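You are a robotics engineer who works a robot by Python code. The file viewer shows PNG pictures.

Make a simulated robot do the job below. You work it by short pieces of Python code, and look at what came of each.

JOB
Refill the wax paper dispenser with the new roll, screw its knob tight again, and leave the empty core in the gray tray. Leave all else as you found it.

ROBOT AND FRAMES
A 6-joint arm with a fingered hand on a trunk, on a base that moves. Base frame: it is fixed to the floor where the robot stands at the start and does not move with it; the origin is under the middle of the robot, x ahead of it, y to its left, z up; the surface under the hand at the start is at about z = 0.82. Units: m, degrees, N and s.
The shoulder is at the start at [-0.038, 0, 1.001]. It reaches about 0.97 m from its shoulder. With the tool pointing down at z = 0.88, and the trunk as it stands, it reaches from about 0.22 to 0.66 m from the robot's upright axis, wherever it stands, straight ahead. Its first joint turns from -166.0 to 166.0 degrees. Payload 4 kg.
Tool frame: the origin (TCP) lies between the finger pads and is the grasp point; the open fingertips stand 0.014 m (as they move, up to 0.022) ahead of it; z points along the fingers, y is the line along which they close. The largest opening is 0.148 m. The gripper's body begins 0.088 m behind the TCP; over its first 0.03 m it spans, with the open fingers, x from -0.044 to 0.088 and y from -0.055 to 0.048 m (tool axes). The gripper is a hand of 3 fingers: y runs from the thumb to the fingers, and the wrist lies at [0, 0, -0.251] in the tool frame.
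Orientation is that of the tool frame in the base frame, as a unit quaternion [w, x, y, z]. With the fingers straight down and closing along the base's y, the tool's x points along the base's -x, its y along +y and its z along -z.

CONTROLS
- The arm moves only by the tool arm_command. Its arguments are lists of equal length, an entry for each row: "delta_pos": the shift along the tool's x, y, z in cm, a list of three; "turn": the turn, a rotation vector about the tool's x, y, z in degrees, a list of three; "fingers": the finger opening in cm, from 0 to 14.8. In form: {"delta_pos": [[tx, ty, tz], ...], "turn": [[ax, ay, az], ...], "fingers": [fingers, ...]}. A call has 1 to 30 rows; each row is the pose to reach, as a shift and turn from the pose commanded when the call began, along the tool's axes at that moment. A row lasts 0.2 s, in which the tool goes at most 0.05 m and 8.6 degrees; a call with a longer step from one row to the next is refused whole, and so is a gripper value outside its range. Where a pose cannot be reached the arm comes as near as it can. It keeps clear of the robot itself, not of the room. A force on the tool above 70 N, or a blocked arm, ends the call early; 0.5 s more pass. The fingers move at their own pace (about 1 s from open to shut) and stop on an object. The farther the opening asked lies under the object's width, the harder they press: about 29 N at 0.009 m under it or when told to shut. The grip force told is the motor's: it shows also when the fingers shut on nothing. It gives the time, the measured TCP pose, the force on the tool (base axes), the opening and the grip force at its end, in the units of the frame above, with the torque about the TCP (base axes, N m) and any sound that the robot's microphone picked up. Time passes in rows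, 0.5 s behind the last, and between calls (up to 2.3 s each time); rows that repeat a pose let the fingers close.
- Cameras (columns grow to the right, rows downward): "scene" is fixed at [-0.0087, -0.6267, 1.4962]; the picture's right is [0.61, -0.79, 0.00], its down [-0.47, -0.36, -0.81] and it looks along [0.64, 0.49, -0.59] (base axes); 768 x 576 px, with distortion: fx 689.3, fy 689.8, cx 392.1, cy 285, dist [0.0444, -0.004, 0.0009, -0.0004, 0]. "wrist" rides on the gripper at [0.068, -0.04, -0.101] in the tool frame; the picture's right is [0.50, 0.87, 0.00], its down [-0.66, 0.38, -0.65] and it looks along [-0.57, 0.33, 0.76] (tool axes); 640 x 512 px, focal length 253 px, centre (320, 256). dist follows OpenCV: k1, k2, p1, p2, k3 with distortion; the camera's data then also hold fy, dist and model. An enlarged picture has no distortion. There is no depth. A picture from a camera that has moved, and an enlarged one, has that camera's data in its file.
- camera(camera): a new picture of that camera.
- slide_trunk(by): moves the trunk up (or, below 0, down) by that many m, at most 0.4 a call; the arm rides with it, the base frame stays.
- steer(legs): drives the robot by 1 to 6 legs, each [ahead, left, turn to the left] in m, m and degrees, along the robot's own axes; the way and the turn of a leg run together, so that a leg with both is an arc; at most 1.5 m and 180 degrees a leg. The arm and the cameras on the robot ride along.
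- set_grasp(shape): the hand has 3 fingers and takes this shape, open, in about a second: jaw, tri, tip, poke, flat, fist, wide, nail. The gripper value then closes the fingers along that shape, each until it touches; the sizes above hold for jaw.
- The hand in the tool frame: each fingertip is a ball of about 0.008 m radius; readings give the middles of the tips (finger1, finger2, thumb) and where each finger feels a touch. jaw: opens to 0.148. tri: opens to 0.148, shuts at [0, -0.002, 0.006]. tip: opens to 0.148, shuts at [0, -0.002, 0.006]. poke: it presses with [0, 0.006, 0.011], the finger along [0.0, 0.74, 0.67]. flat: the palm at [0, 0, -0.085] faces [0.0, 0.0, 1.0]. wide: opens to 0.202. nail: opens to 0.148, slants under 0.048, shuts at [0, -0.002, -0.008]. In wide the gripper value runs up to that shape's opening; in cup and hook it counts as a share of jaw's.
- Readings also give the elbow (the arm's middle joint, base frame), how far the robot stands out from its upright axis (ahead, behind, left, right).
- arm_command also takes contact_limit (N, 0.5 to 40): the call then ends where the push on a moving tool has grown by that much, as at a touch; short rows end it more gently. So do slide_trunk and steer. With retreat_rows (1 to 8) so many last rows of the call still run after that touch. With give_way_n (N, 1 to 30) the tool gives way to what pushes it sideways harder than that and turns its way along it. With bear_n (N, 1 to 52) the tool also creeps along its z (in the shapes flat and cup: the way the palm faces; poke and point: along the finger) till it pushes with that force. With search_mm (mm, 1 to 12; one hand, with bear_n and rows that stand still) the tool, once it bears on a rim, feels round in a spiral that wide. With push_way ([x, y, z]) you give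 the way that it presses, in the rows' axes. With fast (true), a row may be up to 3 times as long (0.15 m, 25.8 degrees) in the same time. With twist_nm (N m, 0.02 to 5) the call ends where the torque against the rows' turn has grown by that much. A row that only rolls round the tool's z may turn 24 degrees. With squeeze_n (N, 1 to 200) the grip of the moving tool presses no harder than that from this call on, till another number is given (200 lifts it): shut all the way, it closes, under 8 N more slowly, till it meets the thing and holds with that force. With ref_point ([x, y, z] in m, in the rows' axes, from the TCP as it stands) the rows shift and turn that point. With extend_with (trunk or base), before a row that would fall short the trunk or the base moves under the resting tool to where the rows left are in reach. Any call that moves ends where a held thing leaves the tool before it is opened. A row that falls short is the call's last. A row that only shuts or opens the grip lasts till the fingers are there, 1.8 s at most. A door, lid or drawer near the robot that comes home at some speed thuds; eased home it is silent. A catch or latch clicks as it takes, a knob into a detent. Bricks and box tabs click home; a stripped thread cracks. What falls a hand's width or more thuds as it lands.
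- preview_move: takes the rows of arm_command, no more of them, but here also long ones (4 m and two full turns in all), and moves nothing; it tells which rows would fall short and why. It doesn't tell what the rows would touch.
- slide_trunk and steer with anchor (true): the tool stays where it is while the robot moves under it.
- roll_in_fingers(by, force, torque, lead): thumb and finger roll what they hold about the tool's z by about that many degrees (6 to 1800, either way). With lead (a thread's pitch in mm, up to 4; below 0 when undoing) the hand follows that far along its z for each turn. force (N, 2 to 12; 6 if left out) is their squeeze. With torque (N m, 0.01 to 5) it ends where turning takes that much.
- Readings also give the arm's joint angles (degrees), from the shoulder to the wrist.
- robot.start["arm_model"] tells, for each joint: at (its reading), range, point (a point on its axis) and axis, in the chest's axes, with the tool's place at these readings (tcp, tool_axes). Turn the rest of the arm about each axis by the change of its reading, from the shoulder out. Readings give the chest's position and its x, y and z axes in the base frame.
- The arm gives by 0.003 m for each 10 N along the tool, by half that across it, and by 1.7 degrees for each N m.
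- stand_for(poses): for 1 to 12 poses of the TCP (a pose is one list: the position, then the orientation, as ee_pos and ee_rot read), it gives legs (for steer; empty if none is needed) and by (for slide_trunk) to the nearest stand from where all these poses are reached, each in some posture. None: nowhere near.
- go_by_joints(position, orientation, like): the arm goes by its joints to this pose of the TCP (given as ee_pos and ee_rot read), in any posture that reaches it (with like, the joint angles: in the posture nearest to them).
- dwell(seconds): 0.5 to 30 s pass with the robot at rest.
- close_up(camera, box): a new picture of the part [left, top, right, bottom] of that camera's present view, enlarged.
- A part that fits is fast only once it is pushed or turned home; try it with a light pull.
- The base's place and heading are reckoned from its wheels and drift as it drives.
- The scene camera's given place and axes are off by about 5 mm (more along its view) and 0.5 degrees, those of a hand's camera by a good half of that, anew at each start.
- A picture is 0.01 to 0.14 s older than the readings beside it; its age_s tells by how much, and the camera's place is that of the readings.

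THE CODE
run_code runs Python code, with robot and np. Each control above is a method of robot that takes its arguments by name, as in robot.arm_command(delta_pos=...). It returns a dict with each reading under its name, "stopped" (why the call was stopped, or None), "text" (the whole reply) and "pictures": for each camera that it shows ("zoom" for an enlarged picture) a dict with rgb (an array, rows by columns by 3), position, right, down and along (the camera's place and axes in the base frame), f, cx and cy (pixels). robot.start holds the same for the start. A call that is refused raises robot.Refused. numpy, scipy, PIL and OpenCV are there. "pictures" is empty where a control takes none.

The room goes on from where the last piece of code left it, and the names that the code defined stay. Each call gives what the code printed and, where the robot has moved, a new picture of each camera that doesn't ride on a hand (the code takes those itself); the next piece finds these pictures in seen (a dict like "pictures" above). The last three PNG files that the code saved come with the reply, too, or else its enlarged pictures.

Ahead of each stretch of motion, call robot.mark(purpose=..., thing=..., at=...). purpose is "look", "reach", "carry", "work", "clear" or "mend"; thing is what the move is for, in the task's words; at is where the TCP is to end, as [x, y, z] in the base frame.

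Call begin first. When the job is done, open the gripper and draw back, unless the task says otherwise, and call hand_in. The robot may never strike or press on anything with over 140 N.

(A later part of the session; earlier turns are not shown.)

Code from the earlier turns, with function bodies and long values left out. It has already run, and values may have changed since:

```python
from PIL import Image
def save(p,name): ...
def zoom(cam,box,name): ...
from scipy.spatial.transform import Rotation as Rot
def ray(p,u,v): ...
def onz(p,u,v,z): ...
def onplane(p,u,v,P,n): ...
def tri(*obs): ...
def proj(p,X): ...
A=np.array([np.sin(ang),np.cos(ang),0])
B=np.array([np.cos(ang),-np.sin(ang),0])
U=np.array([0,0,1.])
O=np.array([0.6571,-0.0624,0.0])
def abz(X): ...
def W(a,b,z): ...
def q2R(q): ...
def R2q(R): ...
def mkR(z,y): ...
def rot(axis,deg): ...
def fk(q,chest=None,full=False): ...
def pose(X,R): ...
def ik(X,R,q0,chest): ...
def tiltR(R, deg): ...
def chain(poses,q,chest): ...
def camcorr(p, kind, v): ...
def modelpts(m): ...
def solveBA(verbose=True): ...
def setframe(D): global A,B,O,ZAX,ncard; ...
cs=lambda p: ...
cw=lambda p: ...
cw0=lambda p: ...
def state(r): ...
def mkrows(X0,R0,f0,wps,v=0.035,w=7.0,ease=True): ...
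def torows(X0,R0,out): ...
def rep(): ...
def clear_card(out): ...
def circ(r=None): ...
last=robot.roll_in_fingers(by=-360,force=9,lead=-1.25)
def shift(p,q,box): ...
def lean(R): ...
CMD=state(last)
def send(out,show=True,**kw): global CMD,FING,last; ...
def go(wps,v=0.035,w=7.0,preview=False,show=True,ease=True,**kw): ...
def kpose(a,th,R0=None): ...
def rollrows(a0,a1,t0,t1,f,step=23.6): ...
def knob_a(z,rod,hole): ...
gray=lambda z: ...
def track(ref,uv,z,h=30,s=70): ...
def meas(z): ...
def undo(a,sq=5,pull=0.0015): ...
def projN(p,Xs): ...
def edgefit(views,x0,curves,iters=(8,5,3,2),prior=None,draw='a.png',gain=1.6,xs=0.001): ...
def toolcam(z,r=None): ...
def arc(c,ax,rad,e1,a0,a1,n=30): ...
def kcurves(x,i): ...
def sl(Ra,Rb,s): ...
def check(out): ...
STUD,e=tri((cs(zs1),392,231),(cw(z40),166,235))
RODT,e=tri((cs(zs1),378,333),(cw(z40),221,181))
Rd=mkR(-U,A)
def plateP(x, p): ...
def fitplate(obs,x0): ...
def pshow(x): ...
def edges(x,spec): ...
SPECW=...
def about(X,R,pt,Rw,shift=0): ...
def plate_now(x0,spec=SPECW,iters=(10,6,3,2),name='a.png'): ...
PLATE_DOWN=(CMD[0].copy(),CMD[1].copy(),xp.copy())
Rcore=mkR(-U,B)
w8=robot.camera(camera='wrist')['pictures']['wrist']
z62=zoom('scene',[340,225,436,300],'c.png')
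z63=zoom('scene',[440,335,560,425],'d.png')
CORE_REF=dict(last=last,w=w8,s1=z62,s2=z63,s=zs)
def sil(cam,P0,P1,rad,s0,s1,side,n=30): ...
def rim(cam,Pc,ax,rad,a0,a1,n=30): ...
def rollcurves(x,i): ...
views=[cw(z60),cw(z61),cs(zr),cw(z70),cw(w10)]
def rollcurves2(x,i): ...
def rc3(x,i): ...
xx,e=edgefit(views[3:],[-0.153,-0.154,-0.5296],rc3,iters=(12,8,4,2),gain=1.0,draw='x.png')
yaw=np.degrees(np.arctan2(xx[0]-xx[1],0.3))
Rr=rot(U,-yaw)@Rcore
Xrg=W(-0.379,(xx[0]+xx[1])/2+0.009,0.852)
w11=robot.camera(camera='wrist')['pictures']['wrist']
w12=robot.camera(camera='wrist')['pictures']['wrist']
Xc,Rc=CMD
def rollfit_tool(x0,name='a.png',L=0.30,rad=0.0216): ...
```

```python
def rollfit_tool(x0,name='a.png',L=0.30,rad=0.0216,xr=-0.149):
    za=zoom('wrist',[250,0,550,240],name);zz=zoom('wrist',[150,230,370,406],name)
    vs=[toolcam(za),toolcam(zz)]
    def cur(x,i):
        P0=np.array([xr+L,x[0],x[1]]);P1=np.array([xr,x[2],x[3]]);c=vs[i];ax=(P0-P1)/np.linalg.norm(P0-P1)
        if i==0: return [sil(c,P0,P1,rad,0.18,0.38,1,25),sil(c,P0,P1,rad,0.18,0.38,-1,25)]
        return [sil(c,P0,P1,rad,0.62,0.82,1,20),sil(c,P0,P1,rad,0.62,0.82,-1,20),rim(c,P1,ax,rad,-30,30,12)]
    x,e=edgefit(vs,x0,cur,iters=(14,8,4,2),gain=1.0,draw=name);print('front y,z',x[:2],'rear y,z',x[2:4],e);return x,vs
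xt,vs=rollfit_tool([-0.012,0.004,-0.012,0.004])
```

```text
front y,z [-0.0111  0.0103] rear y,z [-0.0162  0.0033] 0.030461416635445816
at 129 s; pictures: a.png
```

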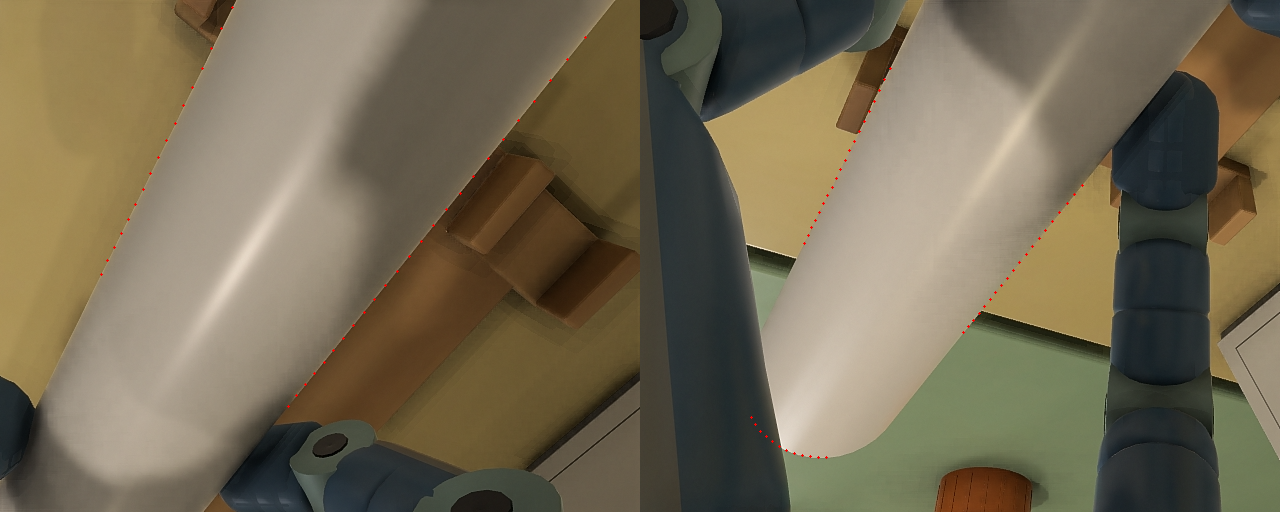

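```python
def core_in_tool(w,r):
    v=toolcam(w,r)
    def cur(x,i):
        P0=np.array([0.152,x[0],x[1]]);P1=np.array([-0.152,x[2],x[3]])
        return [sil(v,P0,P1,0.01525,0.18,0.42,1,40),sil(v,P0,P1,0.01525,0.18,0.42,-1,40),sil(v,P0,P1,0.01525,0.62,0.88,1,30),sil(v,P0,P1,0.01525,0.62,0.88,-1,30)]
    return edgefit([v],[-0.008,0.004,-0.008,0.004],cur,iters=(6,4,2),draw='x.png')
print('core in tool',core_in_tool(w8,CORE_REF['last']))
def toolfor(xt,afront,b=-0.001,z=0.9203,dy=0.0,dz=0.0,pitch=0,yaw=0):
    P0=np.array([0.151,xt[0]+dy,xt[1]+dz]);P1=np.array([-0.149,xt[2]+dy,xt[3]+dz]);ax=(P0-P1)/np.linalg.norm(P0-P1)
    R=rot(U,yaw)@rot(B,pitch)@Rcore@Rot.align_vectors([[1,0,0]],[ax])[0].as_matrix()
    return W(afront,b,z)-R@P0,R
Xi,Ri=toolfor(xt,-0.032,dy=0.0015,dz=-0.001);print(abz(Xi))
Xc,Rc=CMD
wp=[(W(-0.33,-0.10,0.925),sl(Rc,Ri,0.5),4.3),(Xi-0.035*A-0.022*B+0.004*U,Ri,4.3),(Xi,Ri,4.3)]
robot.mark(purpose='carry',thing='new wax paper roll',at=[float(c) for c in Xi])
go(wp,v=0.025)
xt2,vs=rollfit_tool(xt)
z72=zoom('scene',[340,225,436,300],'b.png')
z73=zoom('scene',[440,335,560,425],'c.png')
```

```text
core in tool (array([-0.0084,  0.0046, -0.013 ,  0.0017]), 0.08287108802740839)
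[-0.183   0.0112  0.9261]
t 132.2 stop None abz [-0.1821  0.0094  0.9249] F(a,b,z) [ 0.1 -0.1 -2.2] T [-0.05   0.038  0.02 ] gap 0.0484 gf 16.4 q [29.7, 18.3, 0.0, 91.2, 7.8, 61.3, -14.7]
   tips [[0.0192, 0.0147, 0.0032], [-0.0158, 0.0142, 0.0033], [0.0002, -0.0389, 0.0076]] {'touch': [[0.0192, 0.0089, 0.0023], [-0.0158, 0.0082, 0.0035], [-0.0004, -0.0357, 0.0057]], "joints allow a turn about the tool's z of": [180.0, -150.0]}
front y,z [-0.0133  0.0103] rear y,z [-0.0168  0.0032] 0.02782117440764912
at 132 s; pictures: scene, a.png, b.png, c.png
```

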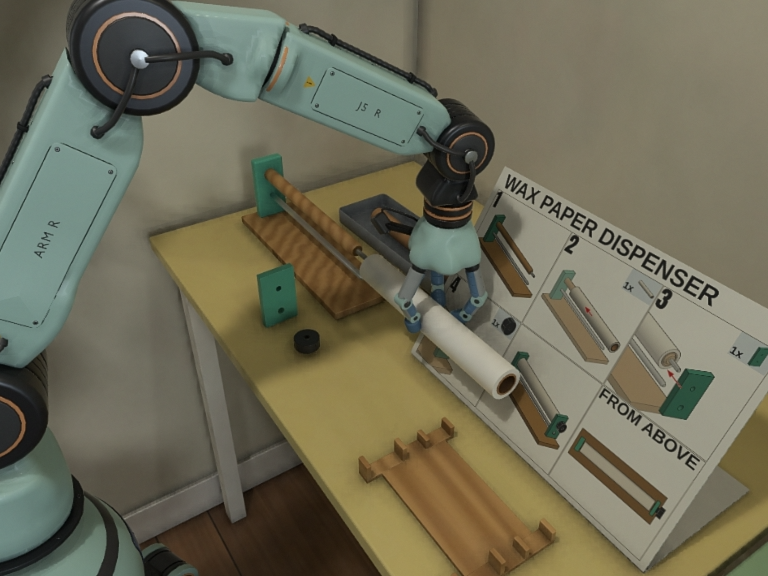

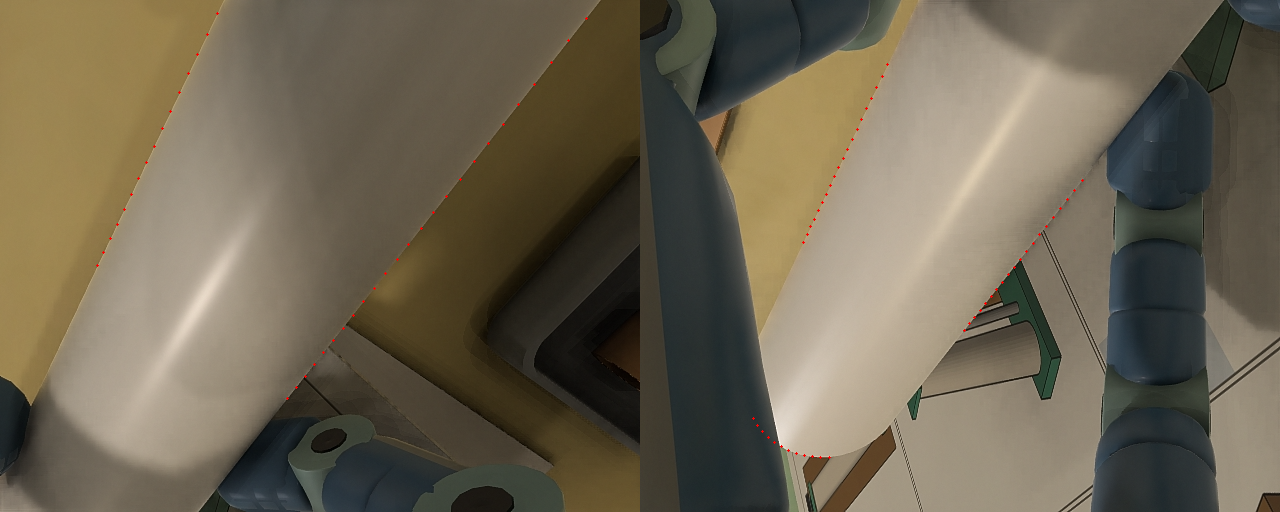

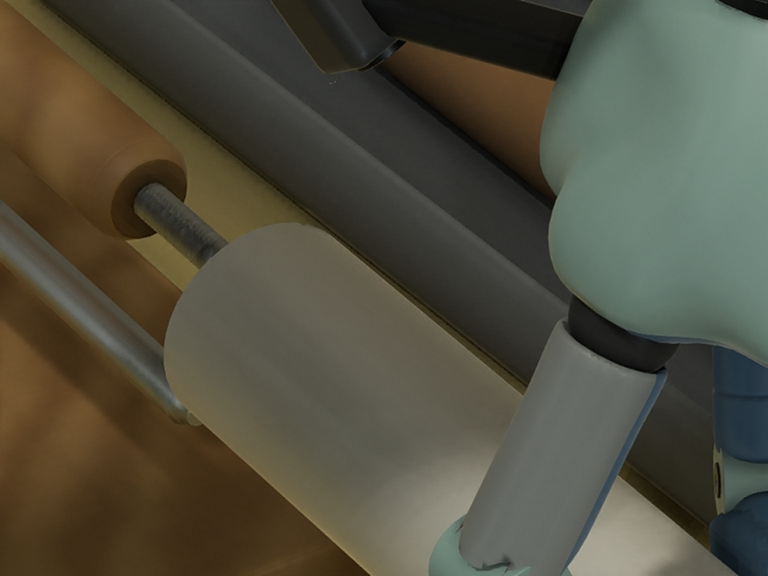

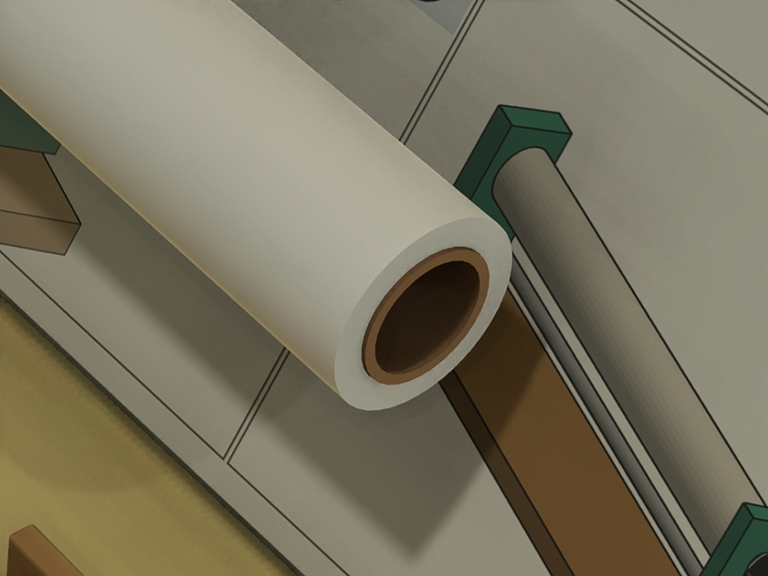

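```python
def worldfit(sf,sr,wv,rad,x0,L,name,core=False,wonly=False):
    vs=[cs(sf),cs(sr)]+[cw(w) for w in wv]
    def cur(x,i):
        P0,P1=W(*x[:3]),W(*x[3:6]);c=vs[i];ax=(P0-P1)/np.linalg.norm(P0-P1)
        if i==0: return [rim(c,P0,ax,rad,-80,80,30),sil(c,P0,P1,rad,0.01,0.15,1,15),sil(c,P0,P1,rad,0.01,0.15,-1,15)]
        if i==1: return [rim(c,P1,ax,rad,0,355,50),sil(c,P0,P1,rad,0.72,0.98,1,15),sil(c,P0,P1,rad,0.72,0.98,-1,15)]
        a=[sil(c,P0,P1,rad,0.18,0.38,1,25),sil(c,P0,P1,rad,0.18,0.38,-1,25)];b=[sil(c,P0,P1,rad,0.62,0.82,1,20),sil(c,P0,P1,rad,0.62,0.82,-1,20)]
        if len(wv)==1: return a+b
        return a if i==2 else b
    x,e=edgefit(vs,x0,cur,iters=(22,14,8,4,2),gain=1.0,draw=name);print('front',x[:3],'rear',x[3:],'len',x[0]-x[3],e);return x
wa=zoom('wrist',[250,0,550,240],'x.png');wb=zoom('wrist',[150,230,370,406],'x.png')
xc=worldfit(z62,z63,[w8],0.01525,[-0.034,-0.001,0.918,-0.338,-0.004,0.92],0.304,'a.png')
xw=worldfit(z72,z73,[wa,wb],0.02165,[-0.031,-0.003,0.919,-0.331,-0.004,0.92],0.3,'b.png')
for n in('a.png','b.png'):
    im=Image.open(n);im.crop((0,0,1536,576)).save(n)
X,R=state(last)
print('wrist only',abz(X+R@np.array([0.151,xt2[0],xt2[1]])),abz(X+R@np.array([-0.149,xt2[2],xt2[3]])))
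X,R=state(CORE_REF['last'])
print('core wrist only',abz(X+R@np.array([0.152,-0.0084,0.0046])),abz(X+R@np.array([-0.152,-0.013,0.0017])))
```

```text
front [-0.0374 -0.004   0.9222] rear [-0.3351 -0.0059  0.9233] len 0.29775369143506186 0.5526577266045148
front [-0.037  -0.0056  0.92  ] rear [-0.335  -0.0059  0.9222] len 0.29805343697926917 0.46159800791643624
wrist only [-0.031  -0.0055  0.9183] [-0.3311 -0.0059  0.9182]
core wrist only [-0.0314 -0.0032  0.919 ] [-0.3354 -0.0055  0.9204]
at 132 s; pictures: x.png, a.png, b.png
```

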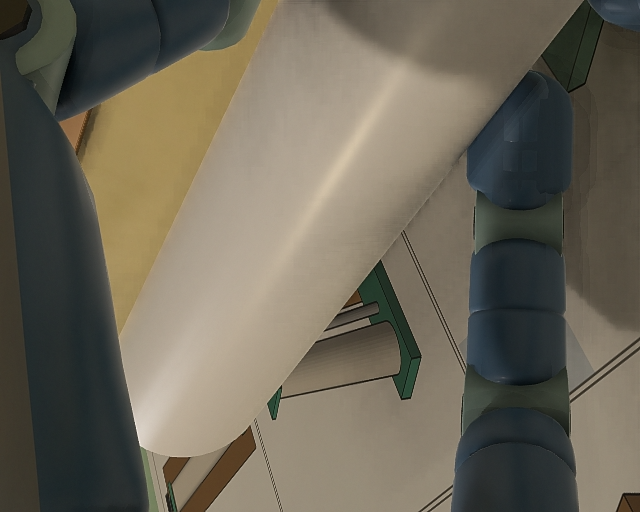

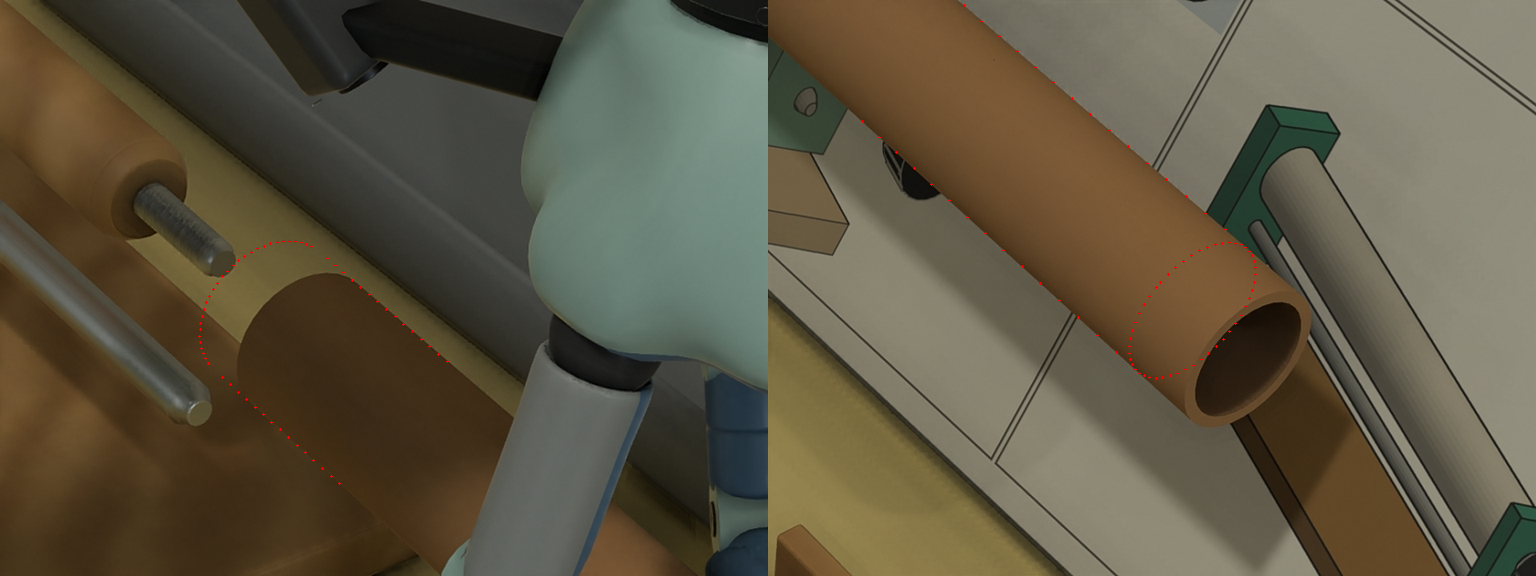

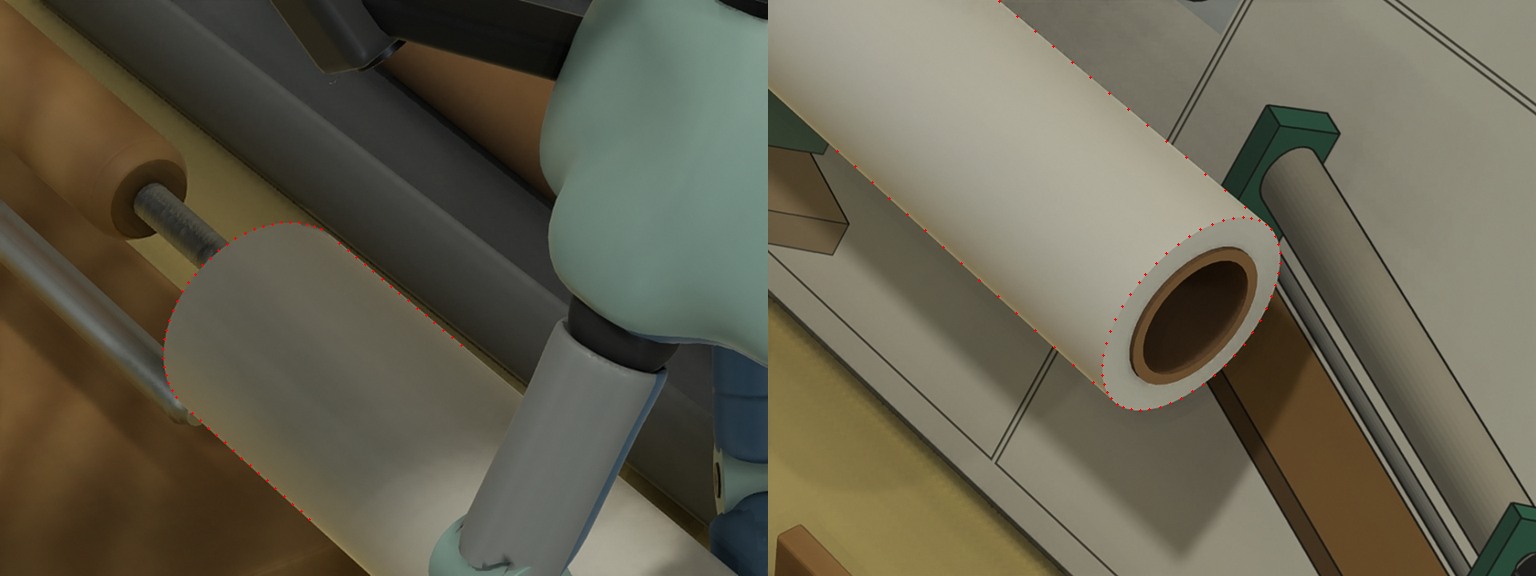

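```python
Xc,Rc=CMD
Xi2=Xc+0.0016*B+0.0035*U
robot.mark(purpose='work',thing='new wax paper roll',at=[float(c) for c in Xi2+0.345*A])
go([(Xi2+0.008*A,Rc,4.3),(Xi2+0.032*A,Rc,4.3)],v=0.012)
z74=zoom('scene',[320,210,416,285],'a.png')
z75=zoom('scene',[420,320,540,410],'x.png')
def scene_rims(sf,sr,af,L=0.298,rad=0.02165,name='a.png'):
    vs=[cs(sf),cs(sr)]
    def cur(x,i):
        P0,P1=W(af,x[0],x[1]),W(af-L,x[2],x[3]);c=vs[i];ax=(P0-P1)/np.linalg.norm(P0-P1)
        if i==0: return [rim(c,P0,ax,rad,-80,80,30),sil(c,P0,P1,rad,0.01,0.12,1,15),sil(c,P0,P1,rad,0.01,0.12,-1,15)]
        return [rim(c,P1,ax,rad,0,355,50),sil(c,P0,P1,rad,0.8,0.98,1,15),sil(c,P0,P1,rad,0.8,0.98,-1,15)]
    x,e=edgefit(vs,[-0.001,0.92,-0.001,0.92],cur,iters=(24,14,8,4,2),gain=1.0,draw=name);print('a',round(af,4),'front b,z',x[:2],'rear',x[2:],e);return x
af=abz(state(last)[0])[0]+0.150
x=scene_rims(z74,z75,af)
xt3,_=rollfit_tool(xt2,name='x.png');X,R=state(last)
print('wrist',abz(X+R@np.array([0.150,xt3[0]+0.0025,xt3[1]+0.001])),abz(X+R@np.array([-0.148,xt3[2]+0.0025,xt3[3]+0.001])))
```

```text
t 133.5 stop None abz [-0.1498  0.0109  0.9285] F(a,b,z) [ 0.1 -0.3 -1.5] T [-0.038 -0.019  0.02 ] gap 0.0474 gf 14.8 q [25.9, 17.3, 0.0, 91.6, 7.1, 61.3, -10.6]
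   tips [[0.0184, 0.0141, 0.0043], [-0.0158, 0.0142, 0.0033], [0.0002, -0.0389, 0.0076]] {'touch': [[0.0177, 0.0087, 0.0038], [-0.0162, 0.008, 0.0035], [-0.0001, -0.0346, 0.0061]], "joints allow a turn about the tool's z of": [180.0, -160.0]}
a 0.0002 front b,z [-0.0022  0.9206] rear [-0.0002  0.918 ] 1.4848178622351655
front y,z [-0.0125  0.0092] rear y,z [-0.0158  0.0042] 0.01242708687069478
wrist [ 0.0003 -0.0007  0.9217] [-0.2978 -0.0009  0.9199]
at 133 s; pictures: scene, a.png, x.png
```

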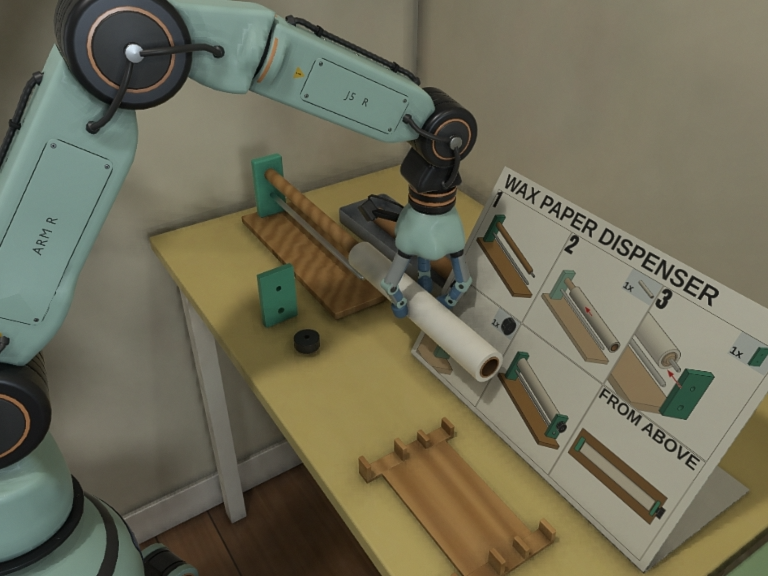

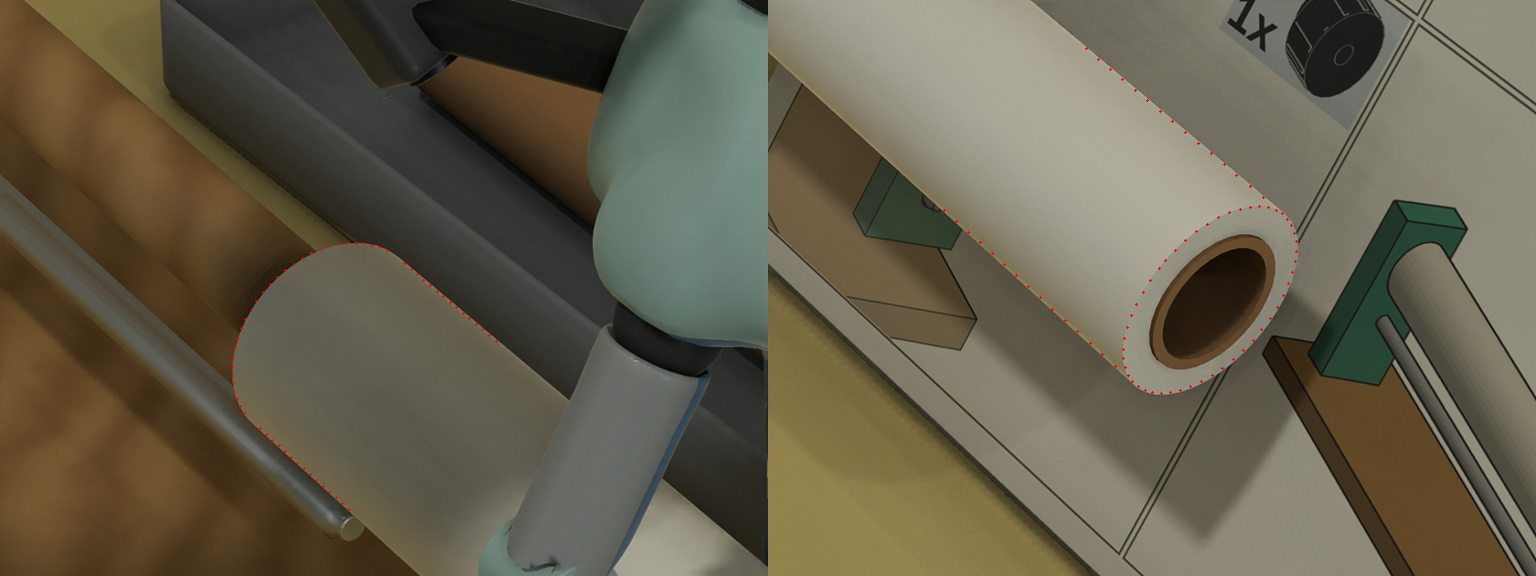

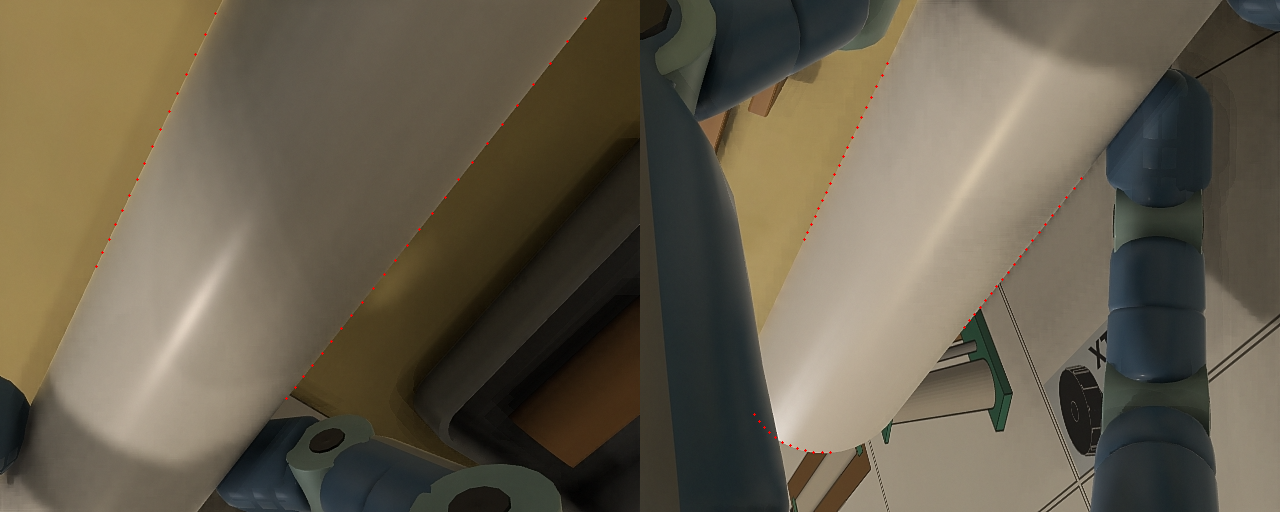

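```python
Xc,Rc=CMD
go([(Xc+0.04*A,Rc,4.3)],v=0.005,contact_limit=4,ease=False)
F=np.array(last['ft_force'])
if last['stopped'] is None and abs(F@A)<2 and abs(F@B)<2.5:
    go([(Xc+0.17*A,Rc,4.3)],v=0.015)
zs=zoom('scene',[230,130,430,330],'a.png')
```

```text
t 135.4 stop None abz [-0.1106  0.0124  0.9287] F(a,b,z) [ 0.3  0.2 -2. ] T [-0.022 -0.035 -0.08 ] gap 0.048 gf 15.2 q [21.3, 16.7, 0.0, 92.0, 6.1, 61.0, -6.0]
   tips [[0.0198, 0.0144, 0.0039], [-0.0155, 0.0129, 0.0039], [0.0002, -0.0389, 0.0076]] {'touch': [[0.0193, 0.0091, 0.0046], [-0.0153, 0.0081, 0.0033], [-0.0004, -0.0352, 0.0058]], "joints allow a turn about the tool's z of": [170.0, -160.0]}
t 137.8 stop None abz [0.0197 0.0116 0.9285] F(a,b,z) [-0.1  1.3 -2.4] T [-0.016 -0.016 -0.03 ] gap 0.0474 gf 14.5 q [6.0, 18.3, 0.0, 88.5, 2.7, 61.9, 10.7]
   tips [[0.0177, 0.0135, 0.0046], [-0.0174, 0.0133, 0.0036], [0.0002, -0.0389, 0.0076]] {'touch': [[0.0177, 0.0088, 0.0042], [-0.0171, 0.0078, 0.0036], [-0.001, -0.0355, 0.006]], "joints allow a turn about the tool's z of": [160.0, -180.0]}
at 138 s; pictures: scene, a.png
```

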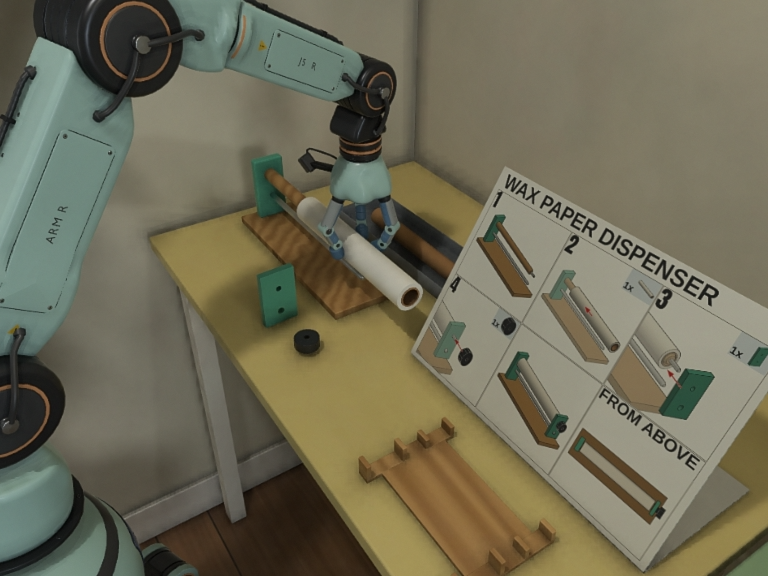

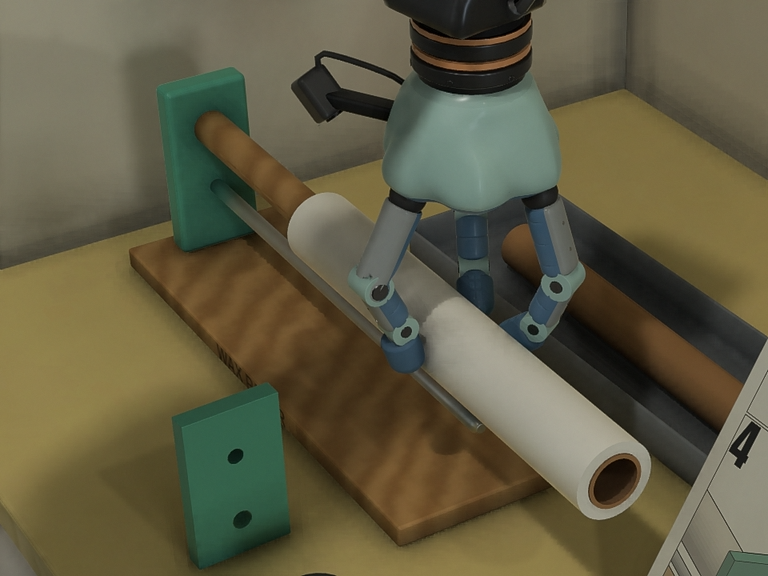

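```python
Xc,Rc=CMD;a0=abz(Xc)[0]
go([(Xc+(0.154-a0)*A+0.0006*B-0.0005*U,Rc,4.3)],v=0.016)
if last['stopped'] is None:
    Xc,Rc=CMD
    go([(Xc+0.018*A,Rc,4.3)],v=0.003,contact_limit=2.5,ease=False)
zs=zoom('scene',[230,130,430,330],'a.png')
zs2b=zoom('scene',[310,210,406,300],'b.png')
```

```text
t 140.3 stop None abz [0.1553 0.0112 0.928 ] F(a,b,z) [-0.9 -0.5 -2.6] T [-0.047  0.016 -0.04 ] gap 0.0477 gf 15.9 q [-7.9, 25.4, 0.0, 76.3, -0.4, 66.6, 25.8]
   tips [[0.0181, 0.0144, 0.0032], [-0.0174, 0.0133, 0.0036], [0.0002, -0.0389, 0.0076]] {'touch': [[0.0183, 0.0093, 0.0029], [-0.017, 0.0073, 0.0038], [-0.0003, -0.0351, 0.0063]], "joints allow a turn about the tool's z of": [140.0, -190.0]}
t 142.3 stop stopped in row 6: the force on the tool changed by as much as was asked; the commanded pose now lies on the row's line, as far along as the tool got abz [0.1696 0.0126 0.9288] F(a,b,z) [-0.2  0.2 -2.3] T [-0.019  0.006 -0.01 ] gap 0.048 gf 15.9 q [-9.4, 26.8, 0.0, 73.9, -0.7, 67.7, 27.3]
   tips [[0.0181, 0.0144, 0.0032], [-0.0174, 0.0133, 0.0036], [0.0002, -0.0389, 0.0076]] {'touch': [[0.0184, 0.0082, 0.0037], [-0.0156, 0.0083, 0.0037], [0.0005, -0.0343, 0.0059]], "joints allow a turn about the tool's z of": [140.0, -200.0], 'stopped in row 6': "the force on the tool changed by as much as was asked; the commanded pose now lies on the row's line, as far along as the tool got"}
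at 142 s; pictures: scene, a.png, b.png
```

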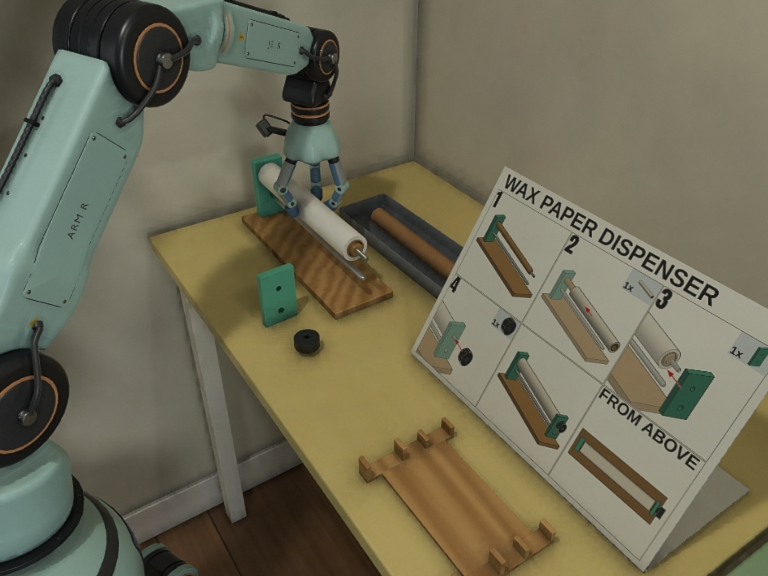

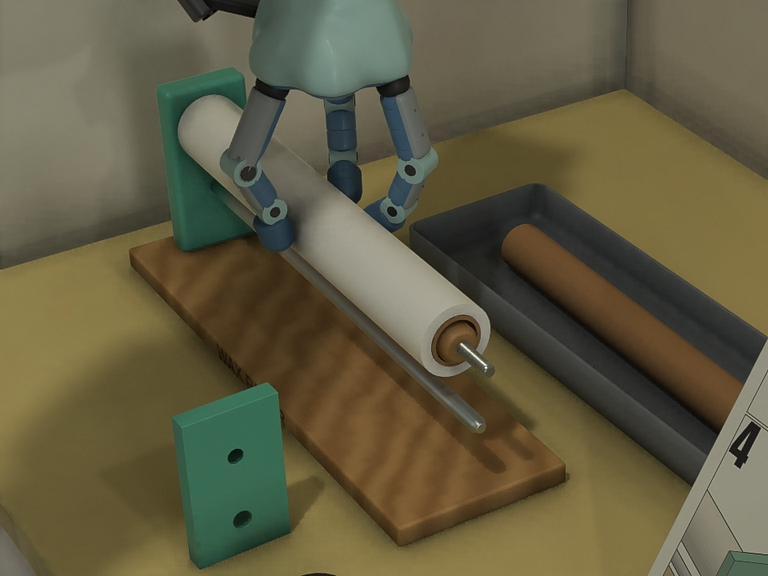

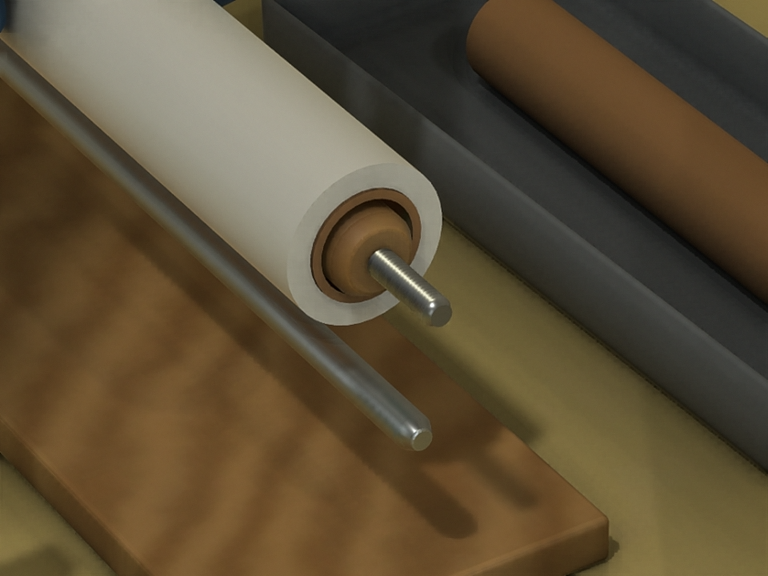

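```python
Xc,Rc=CMD
robot.mark(purpose='clear',thing='new wax paper roll',at=[float(c) for c in Xc+0.04*U])
send([(Xc-0.001*U,Rc,6.2),(Xc-0.001*U-0.001*B,Rc,8.2),(Xc+0.014*U-0.001*B,Rc,8.4),(Xc+0.038*U-0.004*B,Rc,8.0)],show=False)
Rp=rot(U,1.3)@rot(B,-3)@Rd
Xh=W(0.0455,-0.1275,0.942)
robot.mark(purpose='reach',thing='dispenser end plate',at=[float(c) for c in Xh-0.03*U])
go([(W(0.125,-0.045,0.978),sl(Rc,Rp,0.35),6.5),(W(0.056,-0.12,0.965),sl(Rc,Rp,0.93),4.4),(Xh,Rp,4.0)],w=7.6)
x0=PLATE_DOWN[2].copy();x0[2]=0.9135
xp,z80=plate_now(x0,iters=(16,10,6,3,2))
zs=zoom('scene',[225,240,345,350],'b.png')
zs2c=zoom('scene',[310,210,406,300],'c.png')
```

```text
t 147.1 stop None abz [ 0.0482 -0.1298  0.9402] F(a,b,z) [ 0.6 -0.8  0. ] T [ 0.016 -0.016 -0.01 ] gap 0.0419 gf 0.0 q [-5.8, 0.8, 0.0, 113.2, -4.5, 55.8, -63.7]
   tips [[0.0238, 0.0138, 0.0062], [-0.0246, 0.0135, 0.0047], [-0.0002, -0.0286, 0.0047]] {"joints allow a turn about the tool's z of": [230.0, -110.0]}
plate [ 0.0352 -0.1264  0.9129  0.027   0.2781  1.8319] 0.49
at 147 s; pictures: scene, a.png, b.png, c.png
```

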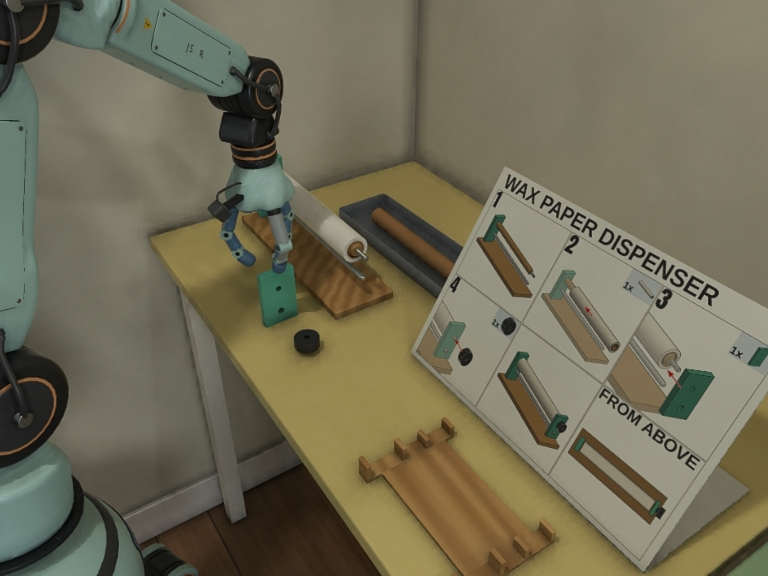

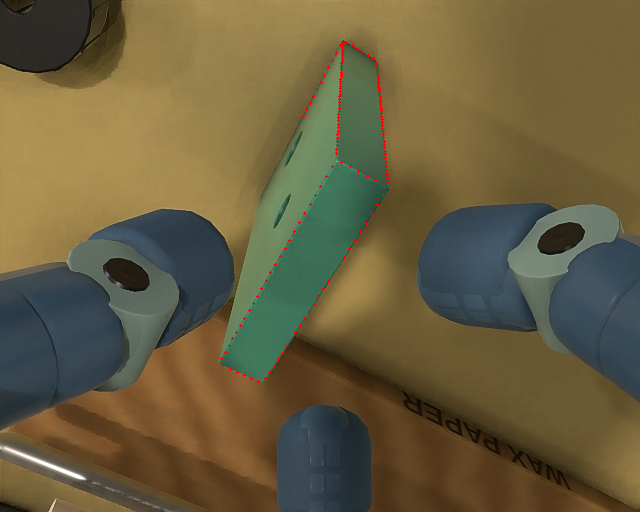

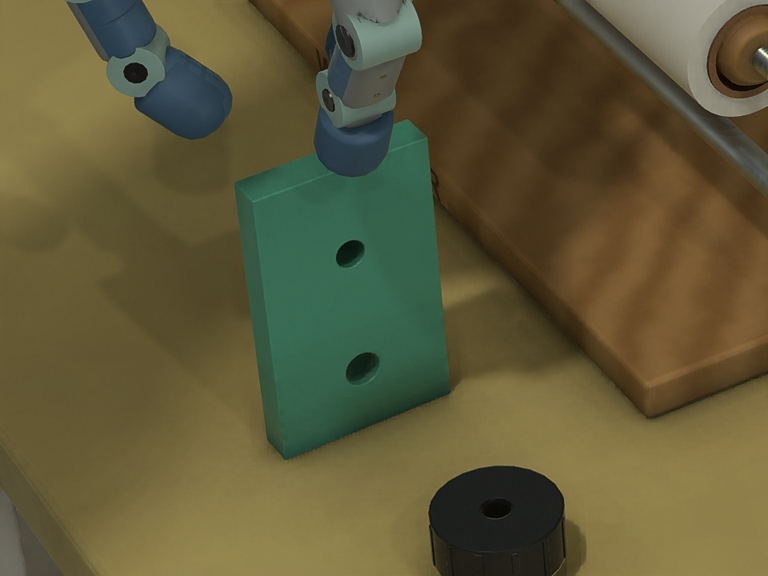

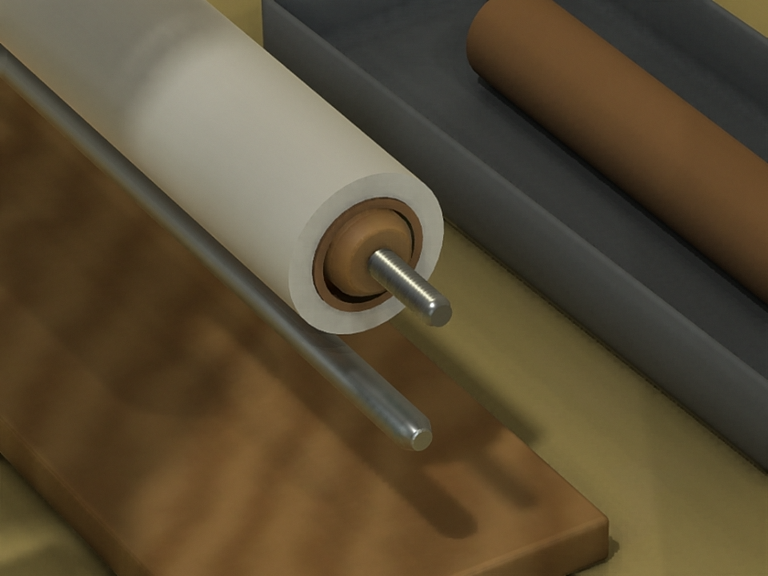

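```python
CMD=state(last)
Rp=rot(U,1.5)@rot(B,-3)@Rd
Xg=W(0.0352+0.0108,-0.1266,0.9105)
send([(Xg+0.016*U,Rp,4.0),(Xg+0.004*U,Rp,3.6),(Xg,Rp,3.0),(Xg,Rp,0),(Xg,Rp,0),(Xg,Rp,0)],squeeze_n=12)
x0=xp.copy();xp1,z81=plate_now(x0,iters=(16,10,6,3,2))
zs=zoom('scene',[225,240,345,350],'b.png')
```

```text
t 149.6 stop None abz [ 0.0457 -0.1266  0.911 ] F(a,b,z) [-0.3  0.2  0.1] T [ 0.013  0.006 -0.01 ] gap 0.014 gf 12.1 q [-5.1, 3.5, 0.0, 115.0, -4.7, 51.3, -64.5]
   tips [[0.0076, 0.0059, 0.0031], [-0.0048, 0.0068, 0.0041], [-0.0005, -0.0167, 0.0059]] {'mean force': [0.1, -0.01, 0.52], 'touch': [[0.0052, 0.0036, 0.0053], [-0.003, 0.0023, 0.005], [0.0001, -0.0111, 0.0045]], "joints allow a turn about the tool's z of": [230.0, -100.0]}
plate [ 0.032  -0.1271  0.9136 -0.4613  2.6088  2.1671] 0.5
at 150 s; pictures: scene, a.png, b.png
```

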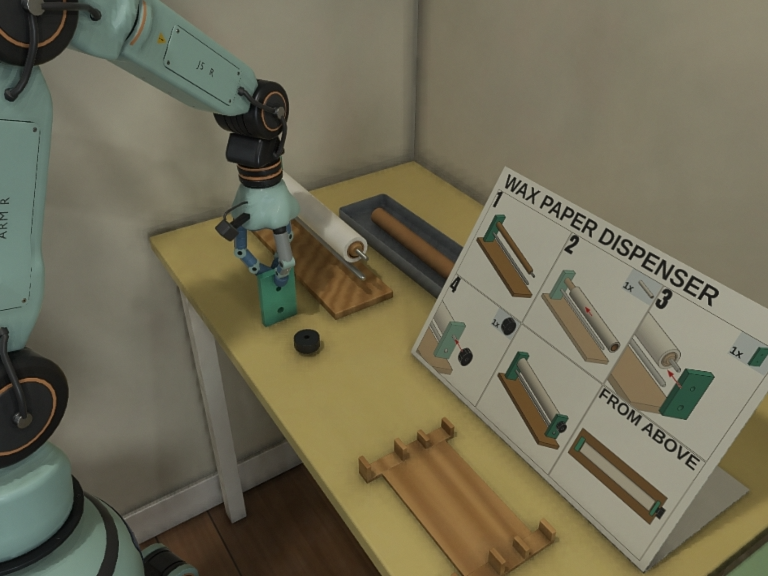

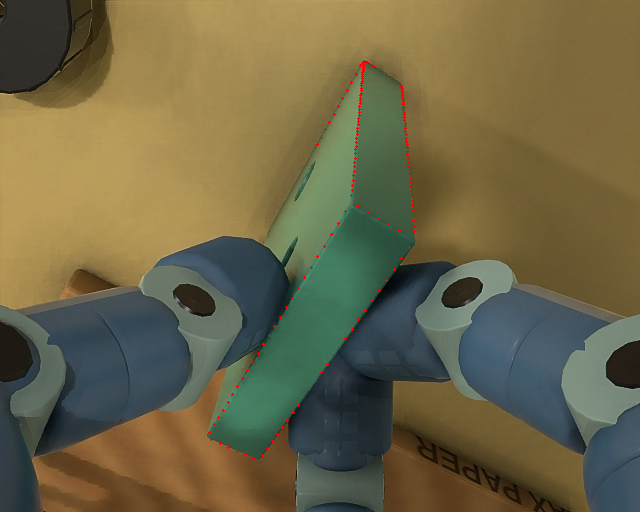

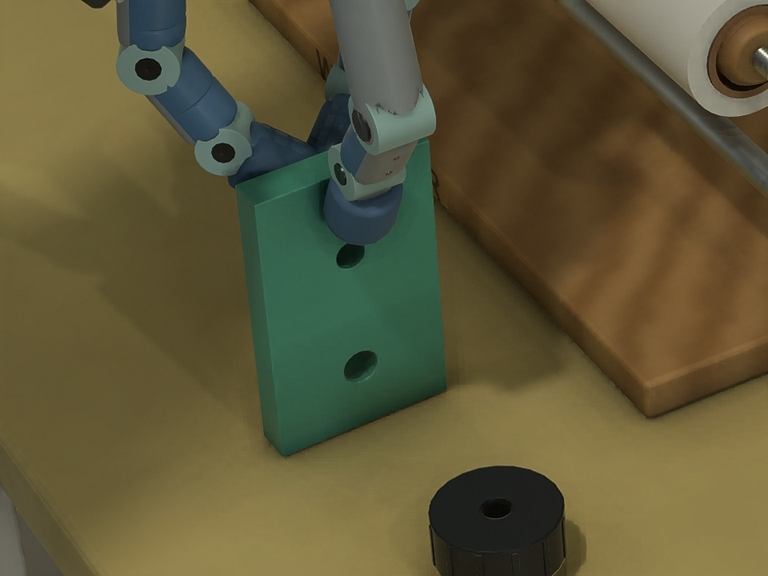

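```python
def plateT(x): return W(*x[:3]),Rot.from_rotvec(x[3]*A+x[4]*B+x[5]*U).as_matrix()
def tool_for_plate(xnow,xgoal,base=None):
    X,R=base or state(last);Pn,Rn=plateT(xnow);Pg,Rg=plateT(np.array(xgoal,float));dR=Rg@Rn.T
    return Pg+dR@(X-Pn),dR@R
xg=np.array([-0.035,-0.001,0.9500,0,0,np.radians(0.3)])
Xi,Ri=tool_for_plate(xp1,xg);print(abz(Xi))
Xc,Rc=CMD
robot.mark(purpose='carry',thing='dispenser end plate',at=[float(c) for c in Xi+0.025*A])
go([(Xc+0.025*U-0.002*A,sl(Rc,Ri,0.3),0),(W(0.005,-0.105,0.955),Ri,0),(Xi-0.045*B-0.001*A+0.004*U,Ri,0),(Xi,Ri,0)],v=0.025)
xp,z82=plate_now(xg,iters=(16,10,6,3,2))
zs=zoom('scene',[320,215,410,325],'b.png')
```

```text
[-0.0214 -0.0001  0.9467]
t 151.8 stop None abz [-0.0219  0.0008  0.9493] F(a,b,z) [-0.3  0.4 -1.1] T [-0.007 -0.051  0.04 ] gap 0.0139 gf 12.2 q [7.4, 15.4, 0.0, 89.8, -4.3, 64.8, -76.4]
   tips [[0.0076, 0.0059, 0.0031], [-0.0048, 0.0068, 0.0041], [-0.0005, -0.0167, 0.0059]] {'touch': [[0.0052, 0.0015, 0.0049], [-0.0031, 0.0019, 0.005], [-0.0001, -0.0118, 0.0058]], "joints allow a turn about the tool's z of": [240.0, -90.0]}
plate [-0.0368 -0.0002  0.9524 -0.9037 -0.6897  1.7666] 0.46
at 152 s; pictures: scene, a.png, b.png
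```

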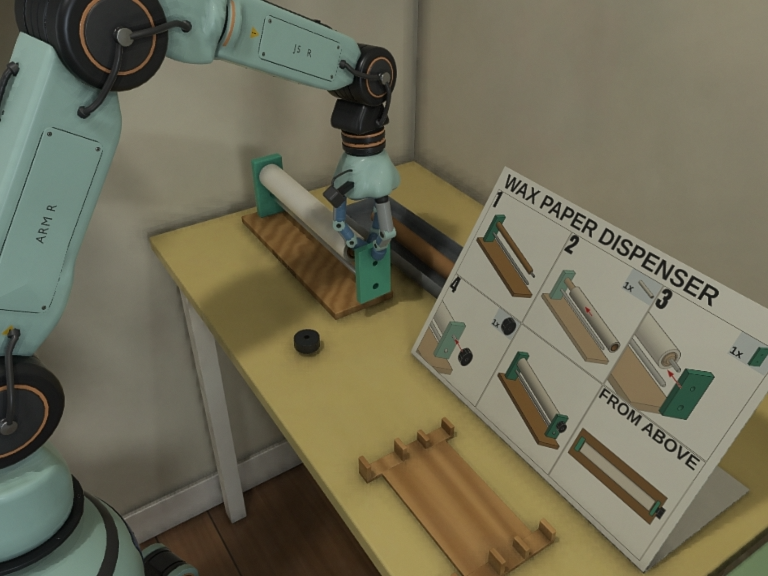

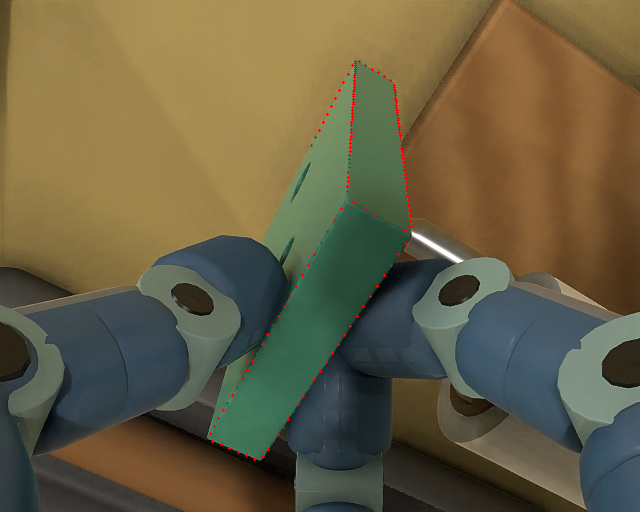

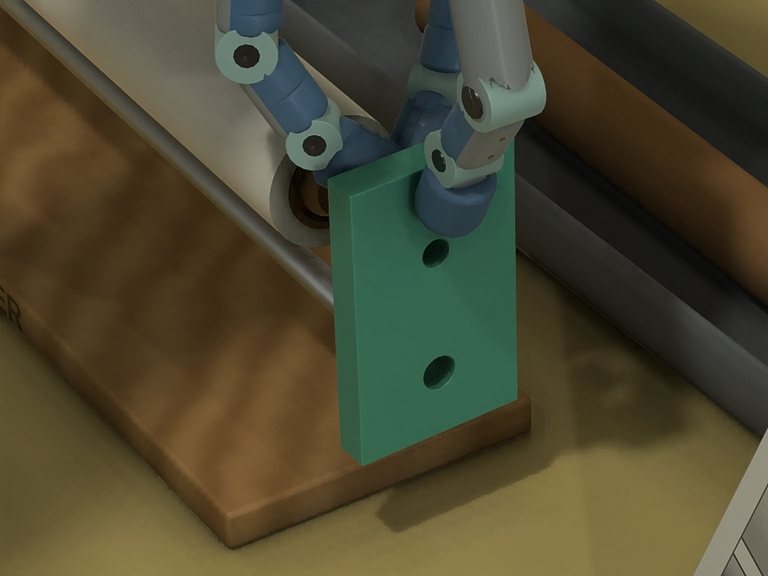

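```python
c=cs(zs)
for nm,uv,a in [('now upper',(435.5,252.5),-0.0371),('now lower',(438.5,372),-0.0376),('off upper',(432,260.5),-0.0365),('off lower',(431.5,380.5),-0.0368),('on upper',(384,221),-0.0096),('on lower',(382,336),-0.0096)]:
    print(nm,abz(onplane(c,*uv,W(a,0,0),A)))
SPECS=[('tfl','tbl',.1,.9),('tfl','tfr',.03,.35),('tfl','bfl',.03,.97),('tbl','bbl',.03,.97),('bfl','bbl',.1,.9),('bfl','bfr',.03,.97),('tfr','bfr',.05,.97)]
xj,e=edgefit([cw(z82),c],xp,lambda x,i:edges(x,SPECW if i==0 else SPECS),iters=(8,5,3,2),gain=1.2);print('joint',pshow(xj),e)
for nm,uv in [('upper',(435.5,252.5)),('lower',(438.5,372))]:
    Pn,Rn=plateT(xj);h=onplane(c,*uv,Pn,Rn@A);print(nm,abz(h),'in plate',abz(O+Rn.T@(h-Pn)))
print('stud',abz(STUD),'rod',abz(RODT))
```

```text
now upper [-0.0371  0.      0.9245]
now lower [-0.0376  0.0003  0.8829]
off upper [-0.0365 -0.0008  0.9217]
off lower [-0.0368 -0.0016  0.8802]
on upper [-0.0096 -0.      0.92  ]
on lower [-0.0096 -0.0016  0.8798]
joint [-0.0374 -0.001   0.9548 -0.9018 -0.5186  1.6027] 0.47113217113195477
upper [-0.0377 -0.0003  0.925 ] in plate [ 0.      0.0002 -0.0298]
lower [-0.0381 -0.      0.8833] in plate [ 0.     -0.0001 -0.0715]
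stud [-0.0159 -0.001   0.9205] rod [-0.0059 -0.0005  0.8783]
at 152 s; pictures: a.png
```

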